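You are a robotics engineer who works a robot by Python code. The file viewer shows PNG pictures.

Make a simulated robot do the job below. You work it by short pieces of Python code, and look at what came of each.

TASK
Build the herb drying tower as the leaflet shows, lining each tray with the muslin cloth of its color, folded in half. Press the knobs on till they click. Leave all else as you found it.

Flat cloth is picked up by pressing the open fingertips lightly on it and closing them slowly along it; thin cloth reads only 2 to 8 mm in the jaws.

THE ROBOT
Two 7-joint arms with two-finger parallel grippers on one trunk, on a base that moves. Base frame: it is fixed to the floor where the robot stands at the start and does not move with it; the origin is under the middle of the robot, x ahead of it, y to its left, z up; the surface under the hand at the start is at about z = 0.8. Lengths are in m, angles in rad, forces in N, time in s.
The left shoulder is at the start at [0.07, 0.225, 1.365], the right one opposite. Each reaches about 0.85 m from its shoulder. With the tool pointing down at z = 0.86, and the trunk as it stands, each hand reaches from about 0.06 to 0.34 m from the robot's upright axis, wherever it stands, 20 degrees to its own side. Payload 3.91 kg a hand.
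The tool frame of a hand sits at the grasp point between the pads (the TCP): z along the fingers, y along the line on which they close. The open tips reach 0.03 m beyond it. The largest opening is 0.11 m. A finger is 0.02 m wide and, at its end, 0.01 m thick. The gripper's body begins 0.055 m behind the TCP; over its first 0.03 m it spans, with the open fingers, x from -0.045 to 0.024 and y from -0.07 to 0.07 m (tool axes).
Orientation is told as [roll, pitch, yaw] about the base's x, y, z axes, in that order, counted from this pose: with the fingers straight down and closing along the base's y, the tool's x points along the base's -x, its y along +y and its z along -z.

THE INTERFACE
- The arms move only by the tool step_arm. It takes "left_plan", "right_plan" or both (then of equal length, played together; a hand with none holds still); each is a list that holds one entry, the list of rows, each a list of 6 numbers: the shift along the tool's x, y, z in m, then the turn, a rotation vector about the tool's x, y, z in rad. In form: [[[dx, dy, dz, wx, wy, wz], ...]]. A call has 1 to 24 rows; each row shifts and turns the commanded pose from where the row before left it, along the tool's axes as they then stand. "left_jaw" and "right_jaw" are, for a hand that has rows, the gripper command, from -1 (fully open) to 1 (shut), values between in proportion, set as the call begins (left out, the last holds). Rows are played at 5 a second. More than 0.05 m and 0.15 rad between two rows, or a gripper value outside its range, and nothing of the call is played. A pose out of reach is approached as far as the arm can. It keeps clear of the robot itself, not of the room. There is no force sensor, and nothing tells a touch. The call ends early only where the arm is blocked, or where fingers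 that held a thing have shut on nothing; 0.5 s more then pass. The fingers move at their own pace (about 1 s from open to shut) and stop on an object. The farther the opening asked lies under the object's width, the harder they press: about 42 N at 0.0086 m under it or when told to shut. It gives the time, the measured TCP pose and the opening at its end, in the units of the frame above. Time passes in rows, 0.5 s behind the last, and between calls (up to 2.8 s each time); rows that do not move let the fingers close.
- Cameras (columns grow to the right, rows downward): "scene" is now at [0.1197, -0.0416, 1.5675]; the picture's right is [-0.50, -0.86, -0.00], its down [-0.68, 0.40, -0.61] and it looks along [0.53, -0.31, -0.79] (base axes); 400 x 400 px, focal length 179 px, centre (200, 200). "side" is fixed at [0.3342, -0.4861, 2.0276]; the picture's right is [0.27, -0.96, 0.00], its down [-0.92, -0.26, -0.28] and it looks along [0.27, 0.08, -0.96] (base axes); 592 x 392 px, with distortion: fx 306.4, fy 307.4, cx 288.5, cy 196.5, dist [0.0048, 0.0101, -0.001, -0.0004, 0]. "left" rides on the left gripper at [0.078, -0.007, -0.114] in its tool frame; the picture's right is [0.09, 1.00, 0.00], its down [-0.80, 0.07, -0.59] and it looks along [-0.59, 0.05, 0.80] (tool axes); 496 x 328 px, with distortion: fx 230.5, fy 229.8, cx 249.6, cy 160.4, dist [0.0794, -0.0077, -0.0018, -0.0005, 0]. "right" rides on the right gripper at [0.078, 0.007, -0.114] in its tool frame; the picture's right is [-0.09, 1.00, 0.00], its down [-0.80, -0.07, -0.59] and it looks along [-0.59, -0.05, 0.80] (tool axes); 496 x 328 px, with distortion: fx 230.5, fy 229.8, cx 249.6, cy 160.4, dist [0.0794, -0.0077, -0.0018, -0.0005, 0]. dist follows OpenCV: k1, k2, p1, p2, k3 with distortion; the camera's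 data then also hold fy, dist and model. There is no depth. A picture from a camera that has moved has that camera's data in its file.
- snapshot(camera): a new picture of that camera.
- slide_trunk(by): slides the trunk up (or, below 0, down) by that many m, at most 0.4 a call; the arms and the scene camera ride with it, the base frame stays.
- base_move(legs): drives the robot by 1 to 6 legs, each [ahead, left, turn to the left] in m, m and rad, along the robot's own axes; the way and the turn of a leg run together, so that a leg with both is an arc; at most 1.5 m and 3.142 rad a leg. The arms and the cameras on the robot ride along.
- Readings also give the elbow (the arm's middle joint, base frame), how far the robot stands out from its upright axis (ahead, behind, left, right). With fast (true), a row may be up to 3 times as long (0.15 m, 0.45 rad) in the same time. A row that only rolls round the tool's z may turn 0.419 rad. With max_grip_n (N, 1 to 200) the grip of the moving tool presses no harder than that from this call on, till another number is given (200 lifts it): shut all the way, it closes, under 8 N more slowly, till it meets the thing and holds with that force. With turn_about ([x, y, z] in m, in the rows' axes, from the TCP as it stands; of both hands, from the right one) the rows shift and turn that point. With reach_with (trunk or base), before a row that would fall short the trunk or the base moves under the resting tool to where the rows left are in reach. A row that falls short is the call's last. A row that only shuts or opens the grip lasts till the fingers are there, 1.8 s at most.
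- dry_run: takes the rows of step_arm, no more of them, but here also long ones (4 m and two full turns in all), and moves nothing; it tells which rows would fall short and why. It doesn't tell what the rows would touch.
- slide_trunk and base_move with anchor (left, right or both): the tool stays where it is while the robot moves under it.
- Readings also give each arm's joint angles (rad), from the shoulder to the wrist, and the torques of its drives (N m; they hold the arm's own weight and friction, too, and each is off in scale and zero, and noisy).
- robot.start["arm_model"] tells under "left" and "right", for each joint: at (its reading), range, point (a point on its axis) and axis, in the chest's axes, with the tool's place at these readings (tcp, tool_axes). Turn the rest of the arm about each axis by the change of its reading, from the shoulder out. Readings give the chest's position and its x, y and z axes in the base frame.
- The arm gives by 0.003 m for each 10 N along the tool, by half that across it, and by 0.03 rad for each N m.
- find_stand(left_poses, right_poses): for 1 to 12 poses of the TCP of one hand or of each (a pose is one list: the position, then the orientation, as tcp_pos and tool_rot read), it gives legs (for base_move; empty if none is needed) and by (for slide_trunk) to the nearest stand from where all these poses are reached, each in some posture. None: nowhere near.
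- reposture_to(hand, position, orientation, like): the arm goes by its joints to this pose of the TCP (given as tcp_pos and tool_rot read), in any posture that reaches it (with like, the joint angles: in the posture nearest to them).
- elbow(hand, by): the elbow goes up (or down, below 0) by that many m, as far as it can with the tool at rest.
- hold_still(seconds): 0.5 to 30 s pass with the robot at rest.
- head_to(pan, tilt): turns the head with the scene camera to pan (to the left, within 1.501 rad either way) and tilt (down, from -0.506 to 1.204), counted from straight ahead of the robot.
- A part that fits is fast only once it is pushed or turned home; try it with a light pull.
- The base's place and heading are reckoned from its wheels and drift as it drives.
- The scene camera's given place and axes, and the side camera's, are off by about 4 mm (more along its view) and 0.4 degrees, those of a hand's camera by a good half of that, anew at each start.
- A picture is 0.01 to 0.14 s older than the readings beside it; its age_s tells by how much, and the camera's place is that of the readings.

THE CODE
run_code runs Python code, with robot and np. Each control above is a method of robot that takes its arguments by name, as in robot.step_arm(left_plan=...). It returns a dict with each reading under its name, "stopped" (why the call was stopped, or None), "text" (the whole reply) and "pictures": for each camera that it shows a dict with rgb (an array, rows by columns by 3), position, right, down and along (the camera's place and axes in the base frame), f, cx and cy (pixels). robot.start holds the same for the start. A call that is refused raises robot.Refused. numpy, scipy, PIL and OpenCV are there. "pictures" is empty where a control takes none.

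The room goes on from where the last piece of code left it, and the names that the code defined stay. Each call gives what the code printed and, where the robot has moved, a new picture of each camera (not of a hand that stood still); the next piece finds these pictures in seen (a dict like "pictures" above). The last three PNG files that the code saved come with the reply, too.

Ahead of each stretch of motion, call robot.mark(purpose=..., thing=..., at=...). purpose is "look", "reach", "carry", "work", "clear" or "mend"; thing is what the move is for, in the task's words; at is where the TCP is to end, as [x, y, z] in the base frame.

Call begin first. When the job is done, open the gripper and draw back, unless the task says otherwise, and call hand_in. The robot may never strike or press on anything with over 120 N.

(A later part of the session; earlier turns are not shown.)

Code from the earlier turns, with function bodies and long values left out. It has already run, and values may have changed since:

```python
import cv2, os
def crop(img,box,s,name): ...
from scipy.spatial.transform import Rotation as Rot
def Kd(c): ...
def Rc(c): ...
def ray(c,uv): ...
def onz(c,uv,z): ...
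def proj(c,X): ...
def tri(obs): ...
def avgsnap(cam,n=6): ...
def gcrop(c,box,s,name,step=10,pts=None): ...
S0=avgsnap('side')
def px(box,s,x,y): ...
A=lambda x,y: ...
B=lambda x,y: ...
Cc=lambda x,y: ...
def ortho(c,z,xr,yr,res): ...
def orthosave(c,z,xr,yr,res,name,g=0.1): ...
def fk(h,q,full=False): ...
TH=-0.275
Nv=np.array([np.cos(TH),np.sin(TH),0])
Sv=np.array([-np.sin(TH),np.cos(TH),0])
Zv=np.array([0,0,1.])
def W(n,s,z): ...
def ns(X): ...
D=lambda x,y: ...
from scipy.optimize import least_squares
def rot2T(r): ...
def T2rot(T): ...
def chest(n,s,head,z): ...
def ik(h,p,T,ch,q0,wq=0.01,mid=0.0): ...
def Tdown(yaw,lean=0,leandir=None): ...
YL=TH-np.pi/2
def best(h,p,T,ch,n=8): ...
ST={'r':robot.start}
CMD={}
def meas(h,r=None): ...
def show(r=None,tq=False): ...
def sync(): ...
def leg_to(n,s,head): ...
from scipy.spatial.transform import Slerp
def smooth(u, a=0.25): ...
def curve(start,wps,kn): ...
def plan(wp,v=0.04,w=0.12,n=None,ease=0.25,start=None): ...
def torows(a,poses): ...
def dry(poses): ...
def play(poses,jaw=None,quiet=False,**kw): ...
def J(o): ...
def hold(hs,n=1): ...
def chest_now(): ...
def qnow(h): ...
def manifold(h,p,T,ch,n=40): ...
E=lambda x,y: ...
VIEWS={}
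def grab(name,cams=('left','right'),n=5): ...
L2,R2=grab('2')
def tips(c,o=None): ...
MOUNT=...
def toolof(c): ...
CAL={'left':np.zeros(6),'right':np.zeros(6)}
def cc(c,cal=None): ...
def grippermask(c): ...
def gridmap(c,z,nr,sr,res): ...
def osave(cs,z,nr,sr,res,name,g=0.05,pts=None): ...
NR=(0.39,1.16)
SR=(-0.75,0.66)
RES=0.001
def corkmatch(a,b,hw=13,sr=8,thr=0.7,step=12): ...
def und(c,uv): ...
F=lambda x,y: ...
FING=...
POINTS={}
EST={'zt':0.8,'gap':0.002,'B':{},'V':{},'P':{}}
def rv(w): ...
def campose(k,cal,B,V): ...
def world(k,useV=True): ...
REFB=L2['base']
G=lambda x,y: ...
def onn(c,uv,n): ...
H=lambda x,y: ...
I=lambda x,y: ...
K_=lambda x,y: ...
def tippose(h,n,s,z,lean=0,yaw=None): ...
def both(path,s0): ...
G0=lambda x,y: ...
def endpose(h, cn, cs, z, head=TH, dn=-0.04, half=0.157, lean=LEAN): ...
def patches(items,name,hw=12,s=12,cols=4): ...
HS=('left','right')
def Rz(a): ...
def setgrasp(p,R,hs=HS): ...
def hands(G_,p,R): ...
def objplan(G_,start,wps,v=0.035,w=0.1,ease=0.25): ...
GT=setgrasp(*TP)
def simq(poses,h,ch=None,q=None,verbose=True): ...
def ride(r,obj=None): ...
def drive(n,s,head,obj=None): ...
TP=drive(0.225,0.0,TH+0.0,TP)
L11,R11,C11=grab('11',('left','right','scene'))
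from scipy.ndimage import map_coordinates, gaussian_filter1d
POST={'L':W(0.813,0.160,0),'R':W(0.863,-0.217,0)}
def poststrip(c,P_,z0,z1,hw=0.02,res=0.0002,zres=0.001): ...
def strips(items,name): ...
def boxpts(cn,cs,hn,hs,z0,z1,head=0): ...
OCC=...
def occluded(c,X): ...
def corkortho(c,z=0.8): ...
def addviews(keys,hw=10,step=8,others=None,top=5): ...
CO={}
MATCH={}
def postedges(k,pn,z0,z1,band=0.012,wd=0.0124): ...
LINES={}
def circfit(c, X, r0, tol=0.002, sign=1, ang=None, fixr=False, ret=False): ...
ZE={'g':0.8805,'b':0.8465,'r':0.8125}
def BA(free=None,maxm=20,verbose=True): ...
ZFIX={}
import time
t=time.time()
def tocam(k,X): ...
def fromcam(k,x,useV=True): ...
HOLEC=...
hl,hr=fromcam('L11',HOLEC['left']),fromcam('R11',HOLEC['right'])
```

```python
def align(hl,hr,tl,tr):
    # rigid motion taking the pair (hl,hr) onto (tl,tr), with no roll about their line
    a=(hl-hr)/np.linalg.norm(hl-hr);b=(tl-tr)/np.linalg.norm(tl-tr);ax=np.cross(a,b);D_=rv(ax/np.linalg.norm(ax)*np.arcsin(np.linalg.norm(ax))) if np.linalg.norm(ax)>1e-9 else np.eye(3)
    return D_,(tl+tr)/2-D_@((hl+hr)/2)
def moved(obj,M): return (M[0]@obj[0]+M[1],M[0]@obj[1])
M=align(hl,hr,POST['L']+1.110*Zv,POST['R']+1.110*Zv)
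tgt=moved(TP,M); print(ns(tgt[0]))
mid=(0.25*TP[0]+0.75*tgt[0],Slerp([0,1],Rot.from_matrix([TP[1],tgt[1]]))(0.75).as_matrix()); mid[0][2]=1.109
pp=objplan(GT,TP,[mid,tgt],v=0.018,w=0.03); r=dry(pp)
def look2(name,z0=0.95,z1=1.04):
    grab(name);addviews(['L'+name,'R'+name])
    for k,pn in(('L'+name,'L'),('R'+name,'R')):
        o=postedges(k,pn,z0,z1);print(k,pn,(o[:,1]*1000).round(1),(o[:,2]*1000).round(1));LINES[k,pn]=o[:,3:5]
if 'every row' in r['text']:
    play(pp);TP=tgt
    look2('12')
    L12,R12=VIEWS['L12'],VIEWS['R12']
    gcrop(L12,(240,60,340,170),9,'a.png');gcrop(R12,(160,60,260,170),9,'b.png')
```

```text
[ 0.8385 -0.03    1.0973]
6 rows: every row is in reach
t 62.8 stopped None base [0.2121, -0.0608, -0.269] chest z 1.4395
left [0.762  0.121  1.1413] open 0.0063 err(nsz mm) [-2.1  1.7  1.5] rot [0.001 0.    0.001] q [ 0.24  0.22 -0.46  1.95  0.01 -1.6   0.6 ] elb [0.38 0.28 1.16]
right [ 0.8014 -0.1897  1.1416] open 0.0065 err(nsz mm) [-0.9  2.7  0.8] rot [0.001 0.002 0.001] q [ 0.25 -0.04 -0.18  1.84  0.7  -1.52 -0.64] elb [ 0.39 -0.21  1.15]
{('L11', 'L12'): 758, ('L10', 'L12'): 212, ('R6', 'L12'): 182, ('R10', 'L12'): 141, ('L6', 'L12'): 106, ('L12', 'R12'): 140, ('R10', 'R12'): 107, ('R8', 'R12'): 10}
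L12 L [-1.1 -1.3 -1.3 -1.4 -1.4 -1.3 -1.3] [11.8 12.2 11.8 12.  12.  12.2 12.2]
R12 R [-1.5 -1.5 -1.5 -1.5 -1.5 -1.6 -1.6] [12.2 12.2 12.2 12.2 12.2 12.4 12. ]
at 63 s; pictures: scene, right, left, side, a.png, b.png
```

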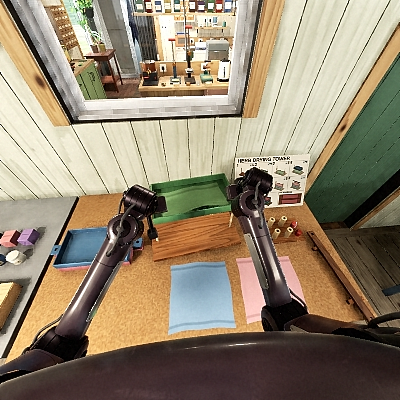

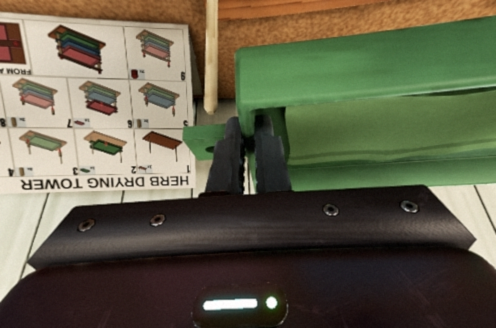

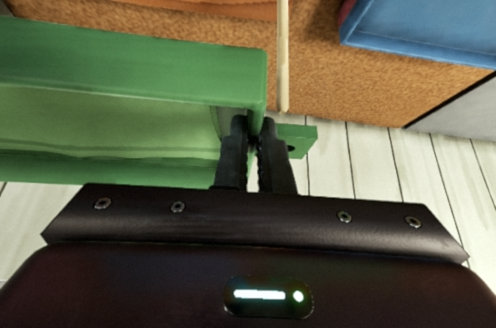

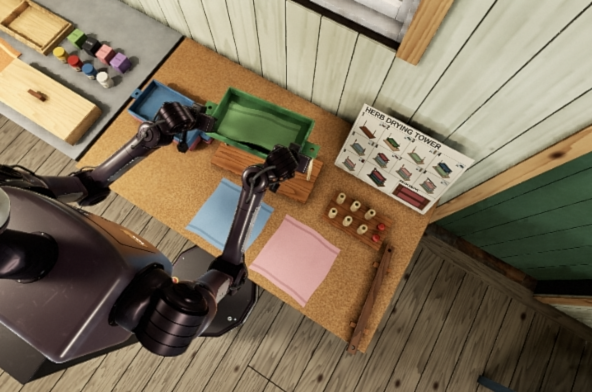

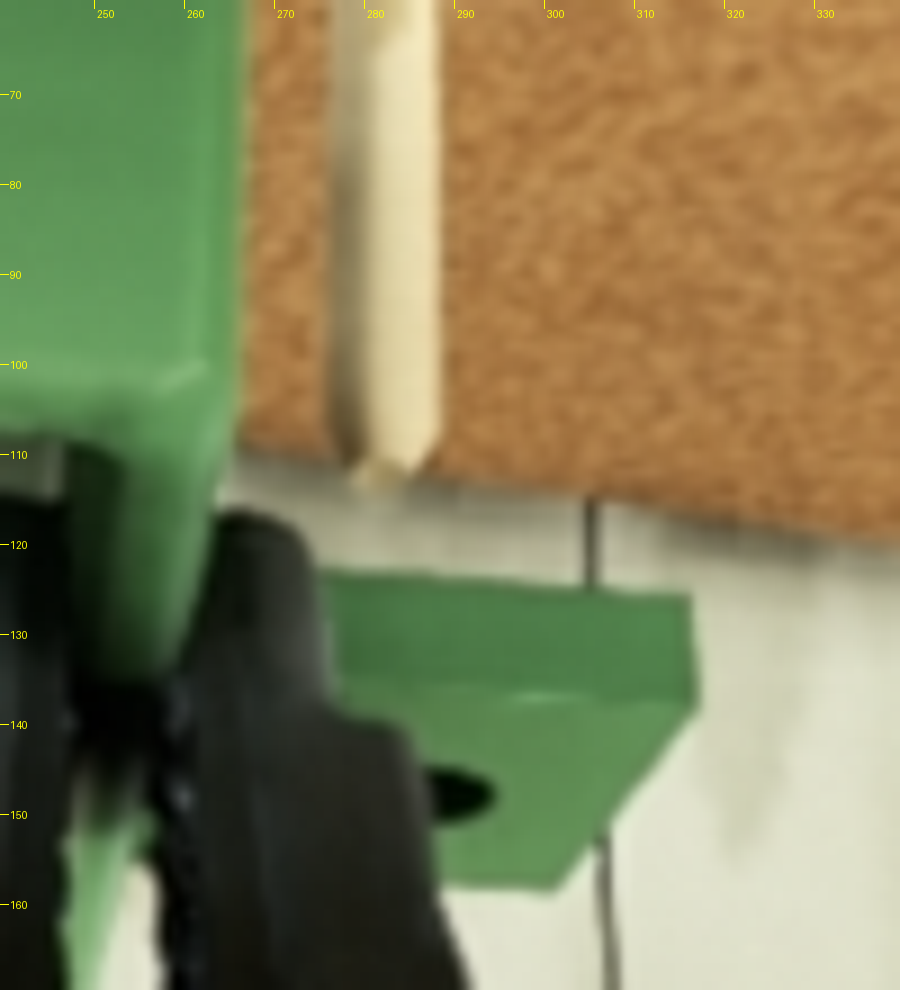

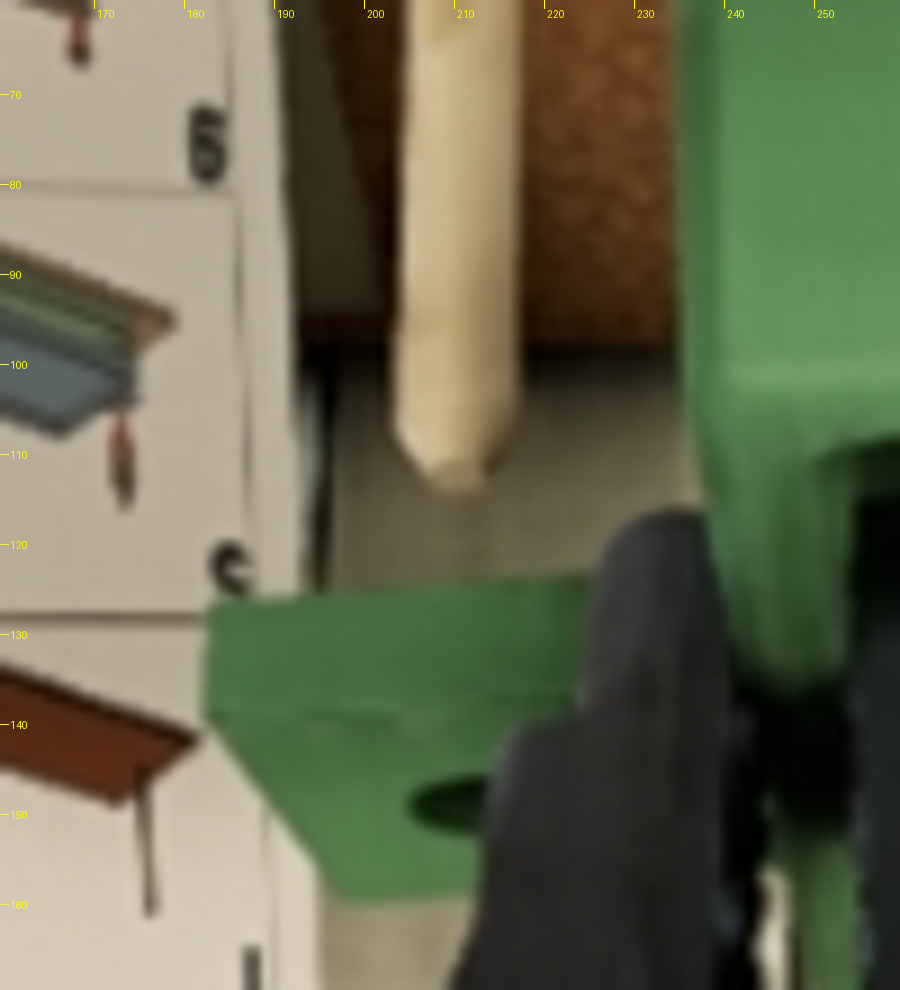

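```python
BK=VIEWS['L11']['base']
for k in('L12','R12'): VIEWS[k]['base']=BK
def grab(name,cams=('left','right'),n=5):
    out=[]
    for h in cams:
        c=avgsnap(h,n); c['cam']=h; c['base']=BK
        if h in('left','right'): c['tool']=meas(h); c['open']=ST['r'][h+'_opening']
        VIEWS[h[0].upper()+name if h!='scene' else 'C'+name]=c; out.append(c)
    return out
def drive(n,s,head,obj=None):
    global BK
    r=robot.base_move(legs=[leg_to(n,s,head)]);old=EST['B'].get(BK,np.zeros(3));BK=tuple(r['robot x, y, heading']);EST['B'][BK]=old.copy()*0.5
    return ride(r,obj)
BA()
def onaxis(c,uv,P_):
    r=ray(c,uv)[0];t=((P_-c['position'])[:2]@r[:2])/(r[:2]@r[:2]);return c['position']+t*r
print('tips',ns(onaxis(world('L12'),(281.8,112.2),POST['L'])),ns(onaxis(world('R12'),(210.4,112.2),POST['R'])))
hl,hr=fromcam('L12',HOLEC['left']),fromcam('R12',HOLEC['right']);print('holes',ns(hl),ns(hr),np.linalg.norm(hl-hr))
print(ns(circfit(world('L12'),hl,0.007,ang=(0.3,2.8),fixr=True)[0]),ns(circfit(world('R12'),hr,0.007,ang=(-2.8,-0.3),fixr=True)[0]))
print(EST['V']['L12'],EST['V']['R12'])
```

```text
rms [0.44, 0, 0.59, 0.59, 0.5] zt 0.8004 gap 0.0013
CAL [-0.0018 -0.0008  0.0012 -0.0038  0.0002  0.0026] [ 0.0002 -0.0007  0.0045 -0.0002  0.0016 -0.0006]
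B {(0, 0, 0): array([ 0.0023,  0.0008, -0.0022]), (0.2121, -0.061, -0.269): array([-0.0009,  0.0022, -0.0012])}
posts [0.8141 0.1589 0.    ] [ 0.8604 -0.219   0.    ] dist 0.3807 [0.0005 0.0004 0.0007 0.0007]
tips [0.8142 0.1587 1.073 ] [ 0.8605 -0.2188  1.0723]
holes [0.813  0.1626 1.1101] [ 0.8594 -0.2156  1.1108] 0.3810356811115206
[0.8131 0.1623 1.1101] [ 0.8591 -0.2155  1.1108]
[-0.0001 -0.0001  0.0003  0.      0.0004 -0.0008] [ 0.0003  0.0003 -0.0002  0.0003 -0.0002  0.0001]
at 63 s; pictures: none, as the robot has not moved
```

```python
M=align(hl,hr,POST['L']+1.090*Zv,POST['R']+1.090*Zv)
tgt=moved(TP,M); mid=(tgt[0]+0.010*Zv,tgt[1])
pp=objplan(GT,TP,[mid,tgt],v=0.008,w=0.03)
play(pp);TP=tgt
look2('13');BA()
hl,hr=fromcam('L13',HOLEC['left']),fromcam('R13',HOLEC['right']);print('off mm',ns(hl-POST['L'])*1000,ns(hr-POST['R'])*1000)
```

```text
t 64.1 stopped None base [0.2121, -0.0608, -0.269] chest z 1.4395
left [0.7633 0.1172 1.1209] open 0.0063 err(nsz mm) [-2.   1.5  1.3] rot [-0.002  0.002  0.   ] q [ 0.23  0.24 -0.49  1.91  0.02 -1.55  0.63] elb [0.38 0.29 1.16]
right [ 0.8027 -0.1935  1.121 ] open 0.0065 err(nsz mm) [-0.7  2.5  0.9] rot [-0.001  0.002  0.002] q [ 0.22 -0.09 -0.12  1.81  0.66 -1.46 -0.68] elb [ 0.38 -0.2   1.15]
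{('L12', 'L13'): 860, ('L11', 'L13'): 739, ('L10', 'L13'): 209, ('R6', 'L13'): 174, ('L6', 'L13'): 101, ('L13', 'R13'): 46, ('L12', 'R13'): 42, ('R12', 'R13'): 42, ('R10', 'R13'): 28}
L13 L [0.1 0.1 0.4 0.3 0.1 0.1 0.3] [12.2 12.2 12.  11.8 11.8 12.2 12.2]
R13 R [-0.6 -0.4 -0.4 -0.5 -0.4 -0.5 -0.5] [12.  12.  12.  12.2 12.  12.6 12.6]
rms [0.46, 0, 0.6, 0.54, 0.49] zt 0.8004 gap 0.0013
CAL [-0.0018 -0.0008  0.0012 -0.0038  0.      0.0026] [ 0.0002 -0.0007  0.0046 -0.0001  0.0017 -0.0007]
B {(0, 0, 0): array([ 0.0023,  0.0008, -0.0022]), (0.2121, -0.061, -0.269): array([-0.0009,  0.0023, -0.0012])}
posts [0.814 0.159 0.   ] [ 0.8604 -0.2189  0.    ] dist 0.3807 [0.0004 0.0004 0.0007 0.0007]
off mm [   0.1564   -0.0344 1089.561 ] [   0.4031   -0.3487 1090.2193]
at 64 s; pictures: scene, right, left, side
```

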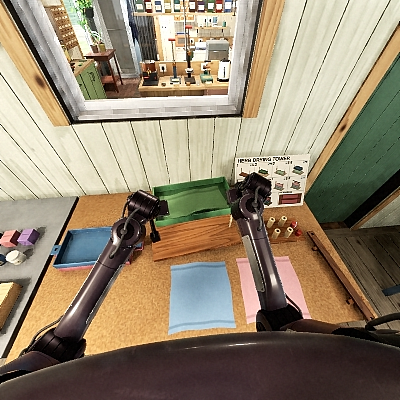

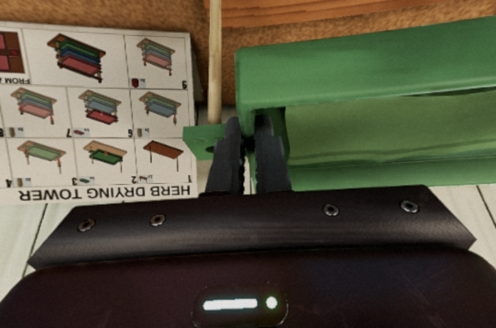

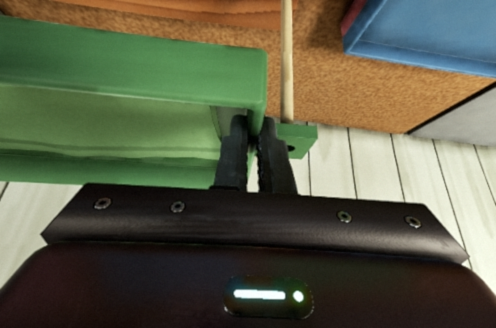

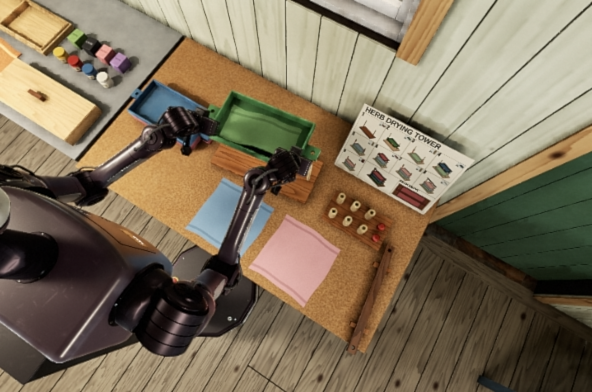

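```python
for k,uv in(('R8',(136.3,66.2)),('R9',(118.3,106.3))):
    w=world(k);d=POST['L']-w['position'];d[2]=0;d/=np.linalg.norm(d);print(ns(onaxis(w,uv,POST['L']-0.006*d)))
tgt=(TP[0]-0.04*Zv,TP[1]); pp=objplan(GT,TP,[tgt],v=0.007,ease=0.15)
play(pp,quiet=True);TP=tgt;show(tq=True)
L14,R14=grab('14')
gcrop(L14,(240,80,340,190),6,'a.png');gcrop(R14,(160,80,260,190),6,'b.png')
```

```text
[0.8082 0.1609 0.8271]
[0.8084 0.1614 0.8269]
t 66.6 stopped None base [0.2121, -0.0608, -0.269] chest z 1.4399
left [0.7634 0.1175 1.0808] open 0.0063 err(nsz mm) [-1.9  1.9  1.2] rot [-0.001  0.002 -0.   ] q [ 0.2   0.27 -0.53  1.85  0.04 -1.44  0.65] elb [0.37 0.29 1.16]
   tq [11.45, -1.97, 3.36, 8.98, 0.39, 0.82, 0.11]
right [ 0.8024 -0.1932  1.0806] open 0.0065 err(nsz mm) [-1.   2.9  0.5] rot [-0.001  0.002 -0.   ] q [ 0.14 -0.14 -0.03  1.76  0.36 -1.35 -0.48] elb [ 0.36 -0.19  1.15]
   tq [11.47, -1.92, -2.1, 8.5, -0.49, 0.45, -0.01]
at 67 s; pictures: scene, right, left, side, a.png, b.png
```

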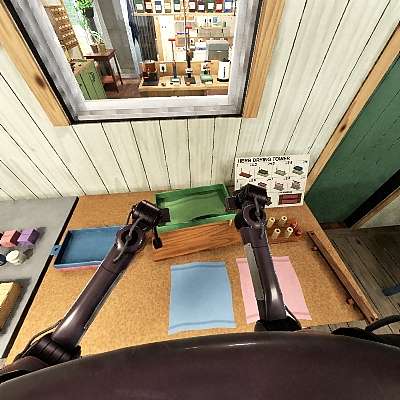

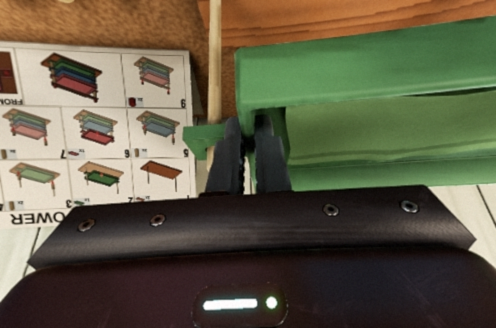

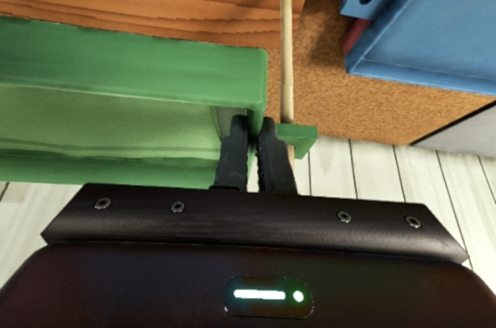

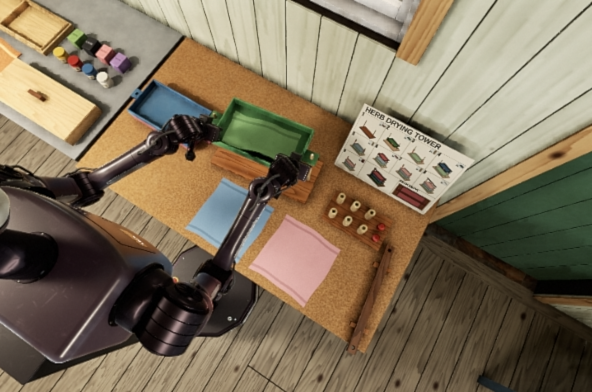

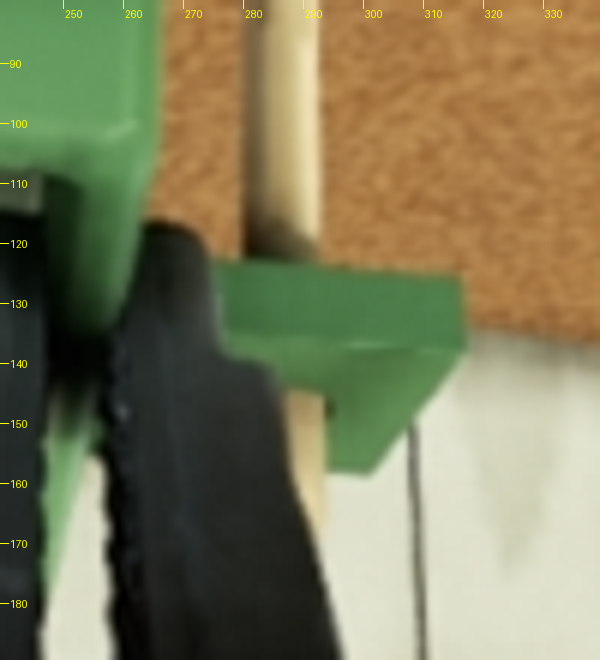

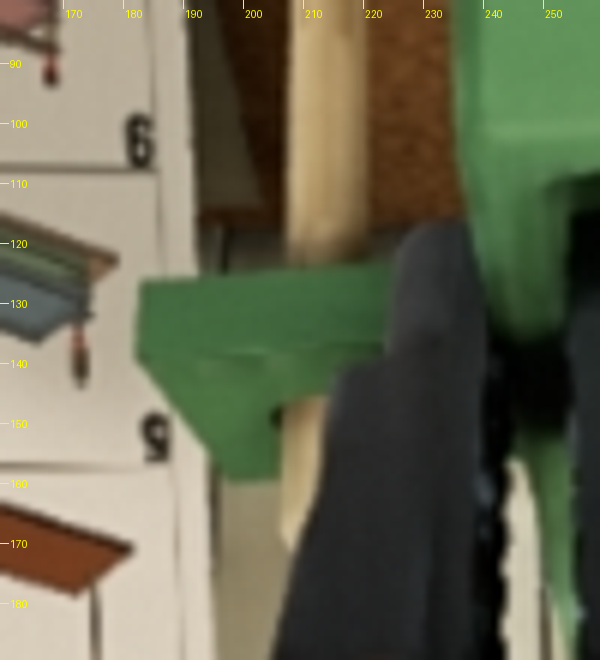

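```python
TP=ride(robot.slide_trunk(by=-0.075),TP)
zb=1.05-0.0125-0.075
a=(TP[0]-(zb-0.840)*Zv,TP[1]);b=(TP[0]-(zb-0.8265)*Zv,TP[1])
p1=objplan(GT,TP,[a],v=0.022,ease=0.2);p2=objplan(GT,a,[b],v=0.006,ease=0.01)
pp={h:p1[h]+p2[h] for h in HS}; r=dry(pp)
if 'every row' in r['text']:
    play(pp,quiet=True);TP=b;show(tq=True)
    L15,R15=grab('15')
    gcrop(L15,(150,20,400,200),5,'a.png');gcrop(R15,(100,20,350,200),5,'b.png')
    print(ns(fromcam('L15',HOLEC['left'])),ns(fromcam('R15',HOLEC['right'])))
```

```text
t 68.1 stopped None base [0.2121, -0.0608, -0.269] chest z 1.3647
left [0.7629 0.117  1.0064] open 0.0063 err(nsz mm) [-2.2  1.2  2. ] rot [-0.001  0.002  0.001] q [ 0.2   0.27 -0.54  1.85  0.05 -1.44  0.65] elb [0.37 0.29 1.08]
right [ 0.8024 -0.1937  1.0062] open 0.0065 err(nsz mm) [-0.8  2.2  1.3] rot [-0.001  0.002 -0.001] q [ 0.14 -0.14 -0.03  1.76  0.36 -1.35 -0.48] elb [ 0.36 -0.19  1.07]
10 rows: every row is in reach
t 70.3 stopped None base [0.2121, -0.0608, -0.269] chest z 1.3648
left [0.7628 0.1168 0.8703] open 0.0063 err(nsz mm) [-2.2  1.1  1.9] rot [-0.003  0.     0.002] q [ 0.18  0.29 -0.67  1.51  0.13 -1.08  0.71] elb [0.36 0.3  1.08]
   tq [11.46, -2.5, 2.85, 8.65, 0.05, 0.97, 0.02]
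right [ 0.8028 -0.1938  0.8704] open 0.0065 err(nsz mm) [-0.5  2.1  1.5] rot [-0.001 -0.002  0.001] q [ 0.09 -0.13  0.07  1.44  0.05 -0.98 -0.26] elb [ 0.34 -0.19  1.07]
   tq [10.71, -3.38, -2.04, 8.35, -0.76, 0.48, 0.0]
[0.8138 0.1588 0.839 ] [ 0.861  -0.22    0.8399]
at 70 s; pictures: scene, right, left, side, a.png, b.png
```

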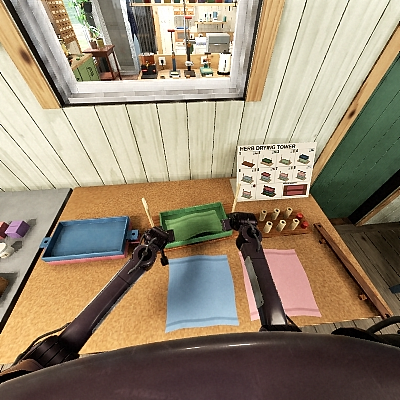

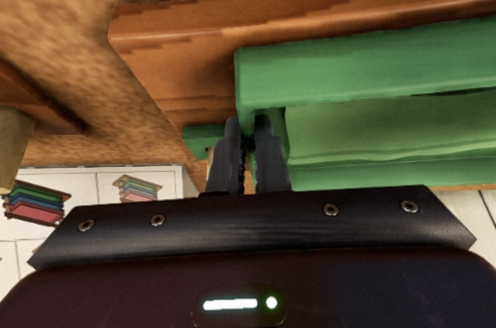

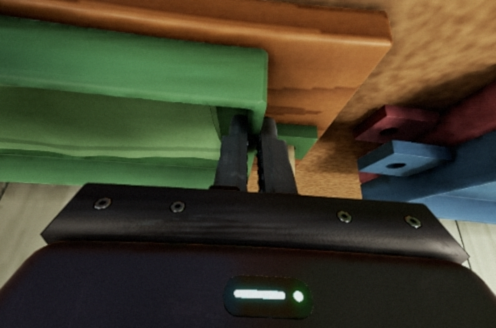

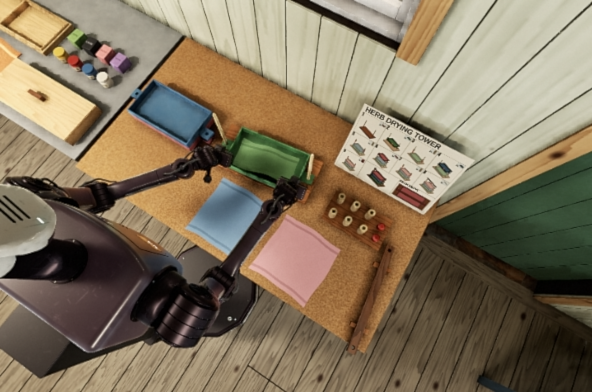

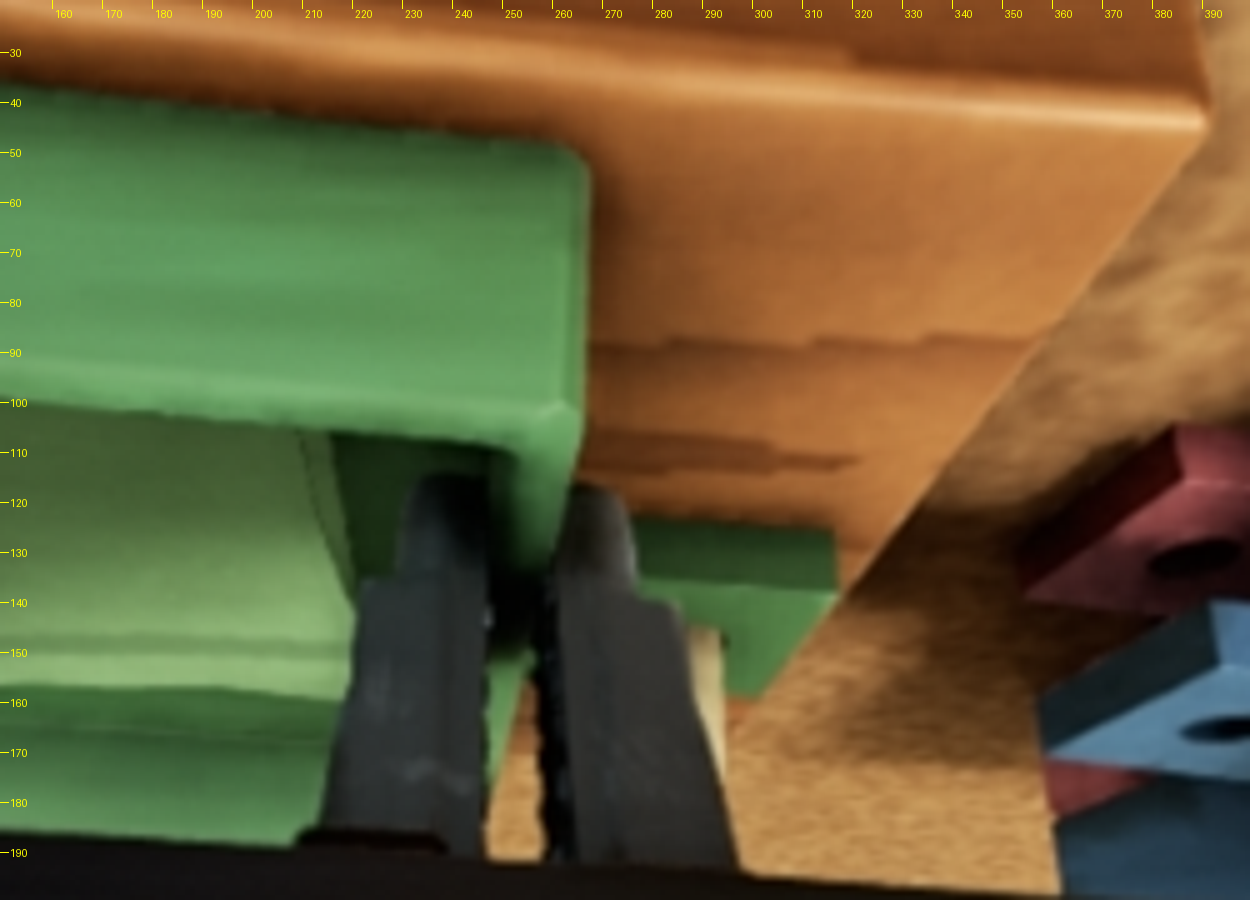

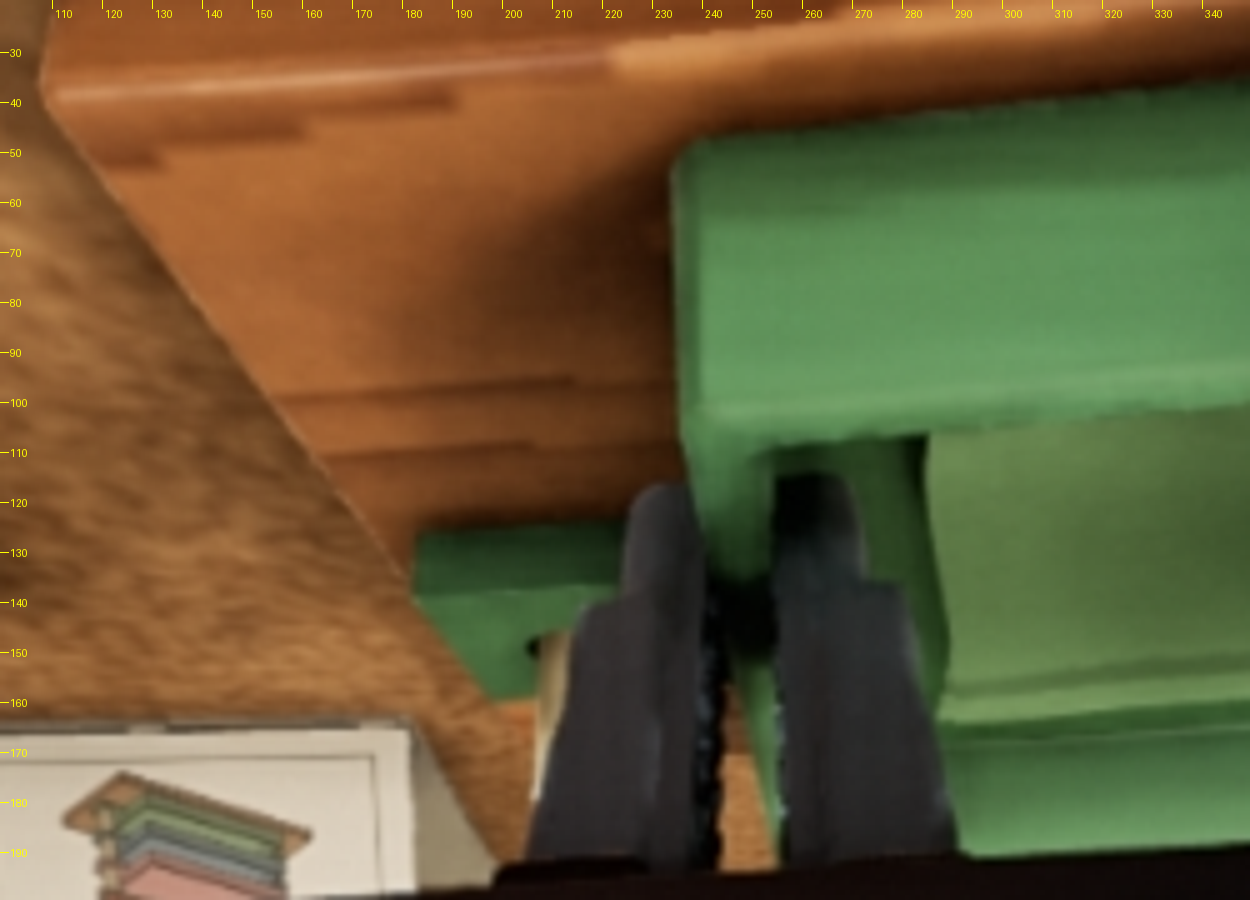

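```python
Sp=lambda x,y:px((310,170),6,x,y)
spix=[Sp(142,248),Sp(231,298),Sp(323,348),Sp(193,159),Sp(281,206),Sp(371,257)]
print('side',ns(onz(S0,spix,0.875)),'knobs',ns(onz(S0,[Sp(393,407),Sp(428,340)],0.84)))
w=world('R11')
for uv,u2 in(((100.3,20.3),spix[3]),((53.5,20.3),spix[4])):
    X,e=tri([(w,uv),(S0,u2)]);print(ns(X),e,ns(onz(w,uv,0.872)))
print('posts in side',ns(onz(S0,[A(520,268),A(1011,476)],1.07)))
C15,=grab('15',('scene',)); gcrop(C15,(225,190,325,250),10,'a.png'); gcrop(R11,(0,0,140,50),8,'b.png')
def handpts(p,T,o=0.03,h='right'):
    P_=[]
    for sg in(-1,1):
        for z,t in((0.03,0.011),(0.012,0.018),(-0.02,0.024),(-0.055,0.028)):
            P_+=[[x,sg*(o/2+y),z] for x in(-0.01,0.01) for y in(0,t)]
    P_+=[[x,y,z] for x in(-0.045,-0.01,0.024) for y in np.linspace(-0.075,0.075,7) for z in(-0.055,-0.085,-0.105)]
    P_+=[[0.078+x,y,-0.114+z] for x in(-0.025,0.03) for y in(-0.03,0,0.03) for z in(-0.03,0.015)]
    P_+=[[0.055*np.cos(a),0.055*np.sin(a),z] for a in np.arange(0,6.28,0.6) for z in(-0.12,-0.16,-0.2,-0.24)]
    return p+np.array(P_)@T.T
OBS={'table':(0.78,-0.04,0.38,0.7,0.7,0.8,0),'postL':(0.814,0.159,0.006,0.006,0.8,1.073,0),'postR':(0.8604,-0.219,0.006,0.006,0.8,1.073,0),
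 'board':(0.837,-0.03,0.1,0.22,0.8,0.827,0.122),'tower':(0.837,-0.03,0.09,0.16,0.8,0.861,0.122),'stack':(0.804,0.444,0.09,0.16,0.8,0.868,0),'stackears':(0.804,0.444,0.022,0.21,0.8,0.847,0),
 'leaflet':(1.07,-0.5,0.09,0.2,0.8,1.08,0),'spacers':(0.82,-0.445,0.05,0.085,0.8,0.875,0),'bar':(0.58,-0.68,0.21,0.04,0.8,0.85,0.13)}
def clear(poses,o=0.03,skip=(),lim=0.03):
    for h,ps in poses.items():
        res={}
        for i,(p,T) in enumerate(ps):
            X=handpts(p,T,o,h)
            for nm,(cn,cs,hn,hs,z0,z1,hd) in OBS.items():
                if nm in skip: continue
                q=np.abs((X-W(cn,cs,(z0+z1)/2))@Rz(TH+hd))-[hn,hs,(z1-z0)/2];d=(np.linalg.norm(np.maximum(q,0),axis=1)+np.minimum(q.max(1),0))
                if d.min()<res.get(nm,(9,))[0]: res[nm]=(round(float(d.min()),3),i,int(d.argmin()))
        print(h,'clear',{k:v for k,v in res.items() if v[0]<lim})
PHI=0.88
def sidepose(n,s,z,yaw,phi=PHI,off=0.015):
    # the held part's axis passes off beyond the TCP
    f=Rz(TH+yaw)[:,0];T=Tdown(TH+yaw,phi,f);return (W(n,s,z)-off*T[:,2],T)
def back(pose,d,up=0): return (pose[0]-d*pose[1][:,2]+up*Zv,pose[1])
wp={'left':[back(CMD['left'],0.02,0.02),(W(0.66,0.2,0.96),Tdown(TH-0.4,0.5)),(W(0.56,0.33,0.98),Tdown(YL+0.3,0.25))],
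    'right':[back(CMD['right'],0.02,0.02),(W(0.75,-0.27,0.93),Tdown(TH,0.7)),back(sidepose(0.786,-0.372,0.86,-0.15),0.055,0.005)]}
pp=plan(wp,v=0.03);dry(pp);clear(pp,0.04)
```

```text
side [[ 0.7852 -0.3754  0.875 ]
 [ 0.7865 -0.44    0.875 ]
 [ 0.7887 -0.5051  0.875 ]
 [ 0.8548 -0.3745  0.875 ]
 [ 0.857  -0.4385  0.875 ]
 [ 0.8574 -0.5038  0.875 ]] knobs [[ 0.7885 -0.5656  0.84  ]
 [ 0.8397 -0.565   0.84  ]]
[ 0.8549 -0.3754  0.8705] [1.51, 0.4] [ 0.8523 -0.3751  0.872 ]
[ 0.8565 -0.4396  0.871 ] [2.13, 0.51] [ 0.8536 -0.4394  0.872 ]
posts in side [[ 0.8158  0.1583  1.07  ]
 [ 0.8612 -0.2179  1.07  ]]
18 rows: every row is in reach
left clear {'postL': (0.024, 0, 17), 'board': (0.014, 0, 19), 'tower': (-0.02, 0, 2)}
right clear {'postR': (0.024, 0, 1), 'board': (0.015, 0, 19), 'tower': (-0.019, 0, 19), 'spacers': (0.024, 17, 18)}
at 70 s; pictures: scene, side, a.png, b.png
```

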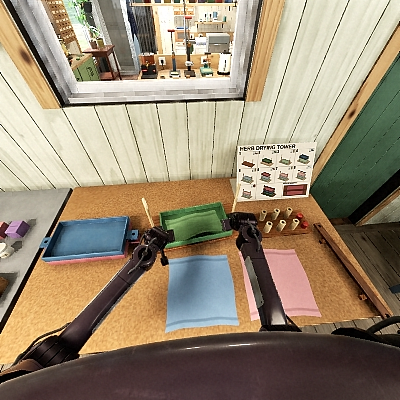

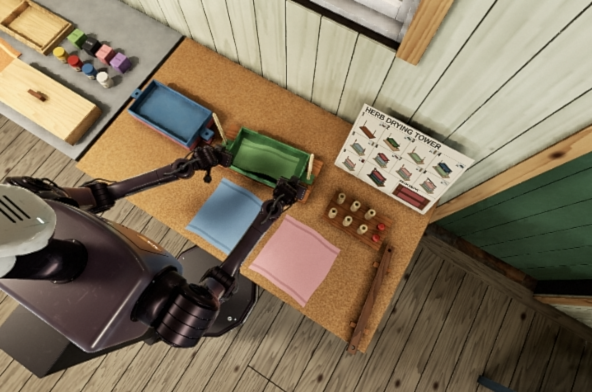

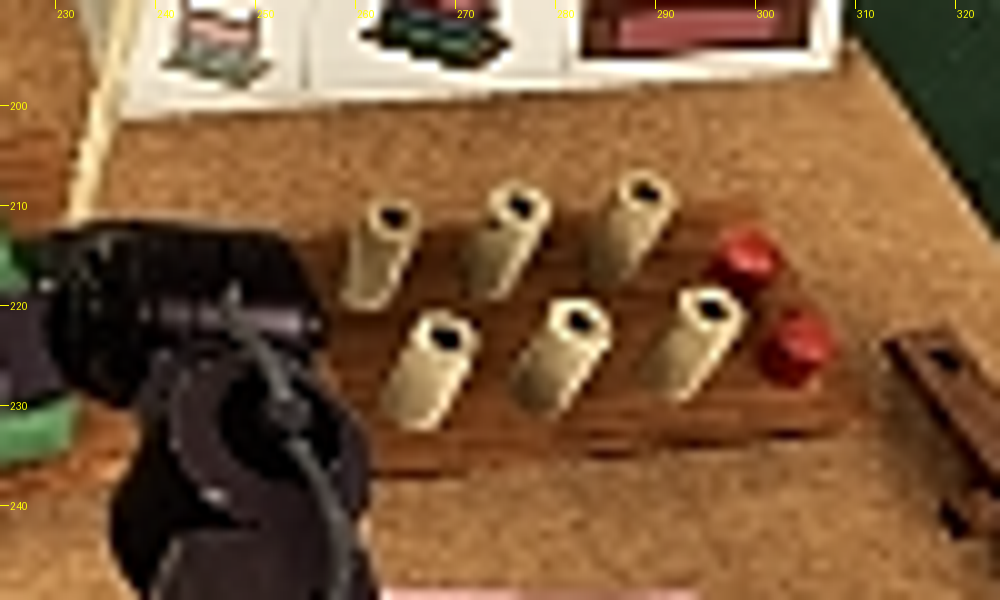

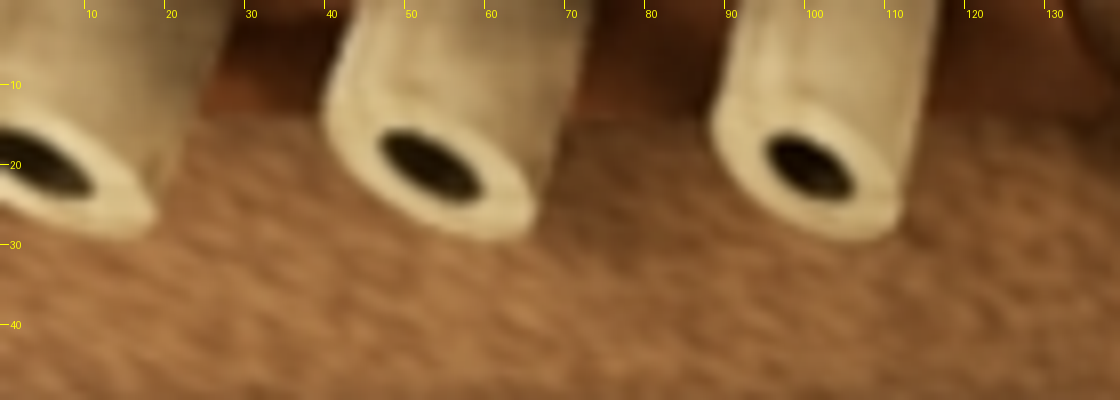

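```python
def release_tray():
    dn={h:(CMD[h][0]-0.001*Zv,CMD[h][1]) for h in HS}
    pp={h:[dn[h]]*3+[back(dn[h],0.004,0.004),back(dn[h],0.012,0.012),back(dn[h],0.02,0.02)] for h in HS}
    play(pp,jaw=J(0.019),quiet=True)
robot.mark(purpose='clear',thing='green tray',at=back(CMD['left'],0.02,0.02)[0].tolist())
release_tray()
SPA=[(0.785,-0.3755),(0.786,-0.4405),(0.787,-0.5055),(0.854,-0.375),(0.855,-0.44),(0.856,-0.505)]
PARK=(W(0.56,0.33,0.98),Tdown(YL+0.3,0.25))
wp={'left':[(W(0.66,0.2,0.96),Tdown(TH-0.4,0.5)),PARK],
    'right':[(W(0.75,-0.28,0.93),Tdown(TH,0.7)),back(sidepose(*SPA[0],0.856,-0.15),0.055,0.005)]}
pp=plan(wp,v=0.035);r=dry(pp);clear(pp,0.046)
if 'every row' in r['text']:
    robot.mark(purpose='reach',thing='spacer',at=sidepose(*SPA[0],0.856,-0.15)[0].tolist())
    play(pp,jaw={'left':J(0.06),'right':J(0.046)})
    R16,=grab('16',('right',));gcrop(R16,(100,20,400,200),4,'a.png')
```

```text
16 rows: every row is in reach
left clear {'tower': (0.015, 0, 3)}
right clear {'tower': (0.014, 0, 19), 'spacers': (0.023, 15, 18)}
t 76.3 stopped None base [0.2121, -0.0608, -0.269] chest z 1.3646
left [0.5575 0.3308 0.9814] open 0.0594 err(nsz mm) [-2.5  0.8  1.4] rot [-0.002  0.003  0.002] q [-0.51  1.25  0.14  2.24 -1.18 -0.57  0.7 ] elb [0.26 0.51 1.28]
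right [ 0.7315 -0.3637  0.9071] open 0.0456 err(nsz mm) [-0.2  3.7  1.5] rot [0.003 0.006 0.003] q [-0.17 -0.13  0.48  1.73 -0.3  -0.66 -0.07] elb [ 0.26 -0.2   1.07]
at 76 s; pictures: scene, right, left, side, a.png
```

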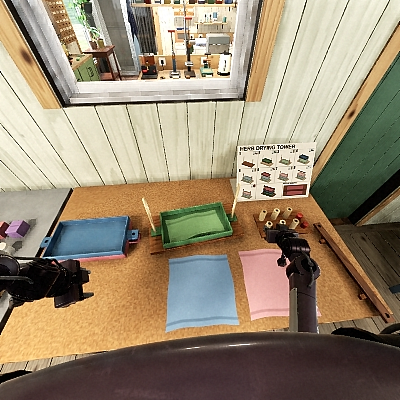

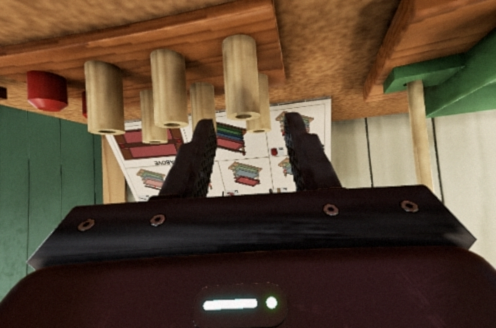

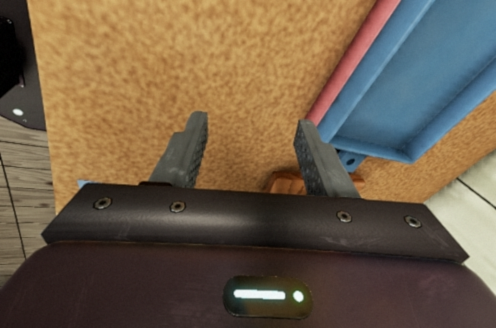

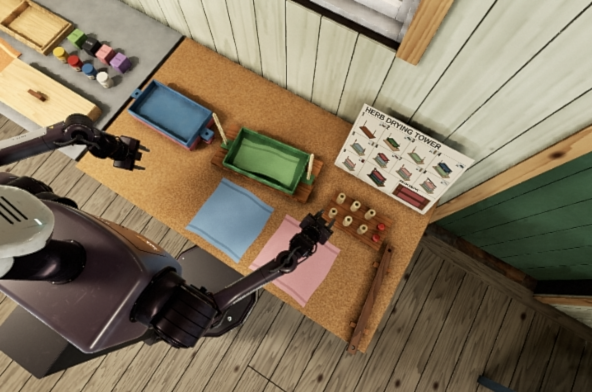

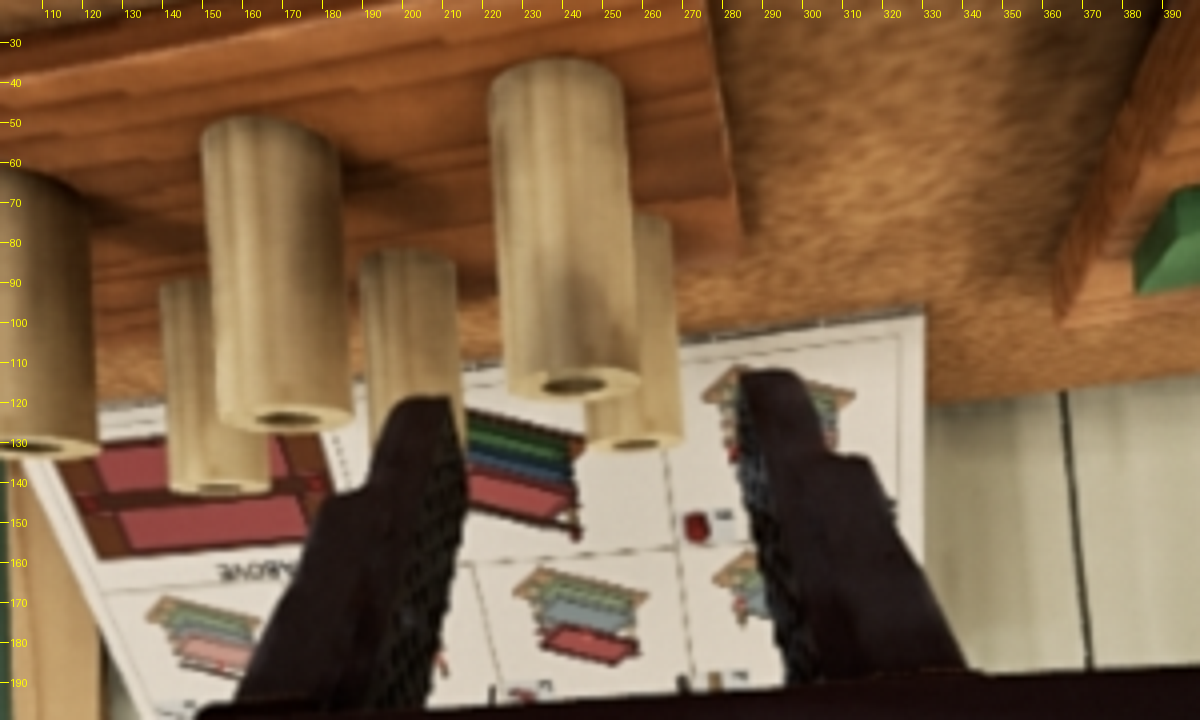

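```python
def t2w(X):
    b=EST['B'].get(BK,np.zeros(3));o=np.array([BK[0],BK[1],0]);return o+Rz(b[2])@(X-o)+[b[0],b[1],0]
def w2t(X):
    b=EST['B'].get(BK,np.zeros(3));o=np.array([BK[0],BK[1],0]);return o+Rz(-b[2])@(X-o-[b[0],b[1],0])
def T(pose): return (w2t(pose[0]),Rz(-EST['B'].get(BK,np.zeros(3))[2])@pose[1])
Q=lambda x,y:px((100,20),4,x,y)
POINTS['f0']={'R16':Q(635,443),'R11':np.array([100.4,20.2])}
addviews(['R16'])
o=postedges('R16','R',0.86,0.93);print(o[:,1]*1000);LINES['R16','R']=o[:,3:5]
BA()
w=world('R16');zt_=EST['P']['f0'][2]
tops=onz(w,[Q(574,385),Q(287,418),Q(37,446),Q(635,443),Q(217,487)],zt_);print(ns(tops))
print('side',ns(onz(S0,spix,zt_)))
for X,uv in zip(tops,(Q(556,57),Q(270,118))):
    d=X-w['position'];d[2]=0;d/=np.linalg.norm(d);print('foot',ns(onaxis(w,uv,X-0.015*d)))
print([np.linalg.norm(np.diff(onz(w,[a,b],zt_),axis=0)) for a,b in((Q(506,390),Q(641,379)),)])
```

```text
{}
[4.4 5.4 6.  5.7 4.4]
rms [0.46, 1.97, 0.61, 0.73, 0.73] zt 0.8004 gap 0.0013
CAL [-0.0016 -0.0008  0.0013 -0.0036 -0.0005  0.003 ] [ 0.0004 -0.0006  0.0048  0.0006  0.001  -0.0003]
B {(0, 0, 0): array([ 0.0024,  0.0011, -0.0021]), (0.2121, -0.061, -0.269): array([-0.0007,  0.0022, -0.0011])}
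posts [0.814 0.159 0.   ] [ 0.8596 -0.2183  0.    ] dist 0.3801 [0.0004 0.0004 0.0007 0.0007]
f0 [ 0.8545 -0.3783  0.8695] sd [0.0014 0.0012 0.001 ]
[[ 0.7869 -0.3805  0.8695]
 [ 0.7871 -0.446   0.8695]
 [ 0.7884 -0.5093  0.8695]
 [ 0.8562 -0.3793  0.8695]
 [ 0.8587 -0.5114  0.8695]]
side [[ 0.7868 -0.3754  0.8695]
 [ 0.7881 -0.4403  0.8695]
 [ 0.7903 -0.5058  0.8695]
 [ 0.8567 -0.3745  0.8695]
 [ 0.8589 -0.4388  0.8695]
 [ 0.8594 -0.5044  0.8695]]
foot [ 0.7724 -0.3765  0.8097]
foot [ 0.7742 -0.4382  0.8104]
[np.float64(0.028316648427161688)]
at 76 s; pictures: none, as the robot has not moved
```

```python
print(VIEWS['R16']['age_s'],ST['r']['chest axes'],ST['r']['chest position'])
r=robot.hold_still(seconds=0.5);ST['r']=r;show();print(r['chest axes'],r['chest position'])
R17,=grab('17',('right',))
print(ns(R17['position']-R16['position'])*1000,Rot.from_matrix(Rc(R17)@Rc(R16).T).as_rotvec())
g=lambda c:cv2.cvtColor(c['rgb'],cv2.COLOR_RGB2GRAY).astype(np.float32)[20:110,100:400]
print(cv2.phaseCorrelate(g(R16),g(R17)))
strips([('R16','R'),('R17','R')],'a.png')
S17=avgsnap('side');gcrop(S17,(210,110,400,250),6,'b.png',pts=proj(S17,[POST['L']+1.073*Zv,POST['R']+1.073*Zv]))
```

```text
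0.043 [[0.9636, -0.2673, -0.0021], [0.2673, 0.9636, -0.0009], [0.0023, 0.0003, 1.0]] [0.2178, -0.0621, 1.3646]
t 76.8 stopped None base [0.2121, -0.0608, -0.269] chest z 1.3646
left [0.5574 0.3307 0.9815] open 0.0594 err(nsz mm) [-2.6  0.7  1.5] rot [0.    0.002 0.004] q [-0.51  1.25  0.13  2.24 -1.18 -0.57  0.7 ] elb [0.26 0.51 1.28]
right [ 0.7314 -0.3636  0.9069] open 0.0456 err(nsz mm) [-0.2  3.8  1.3] rot [0.003 0.006 0.003] q [-0.17 -0.13  0.48  1.73 -0.3  -0.66 -0.07] elb [ 0.26 -0.2   1.07]
[[0.9636, -0.2672, -0.0021], [0.2672, 0.9636, -0.0009], [0.0023, 0.0003, 1.0]] [0.2177, -0.0621, 1.3646]
[ 0.0691  0.1234 -0.2   ] [ 0.0002 -0.0002  0.0002]
((-0.10862811312514964, 0.1995413728398603), 0.9653642004507559)
at 77 s; pictures: scene, side, a.png, b.png
```

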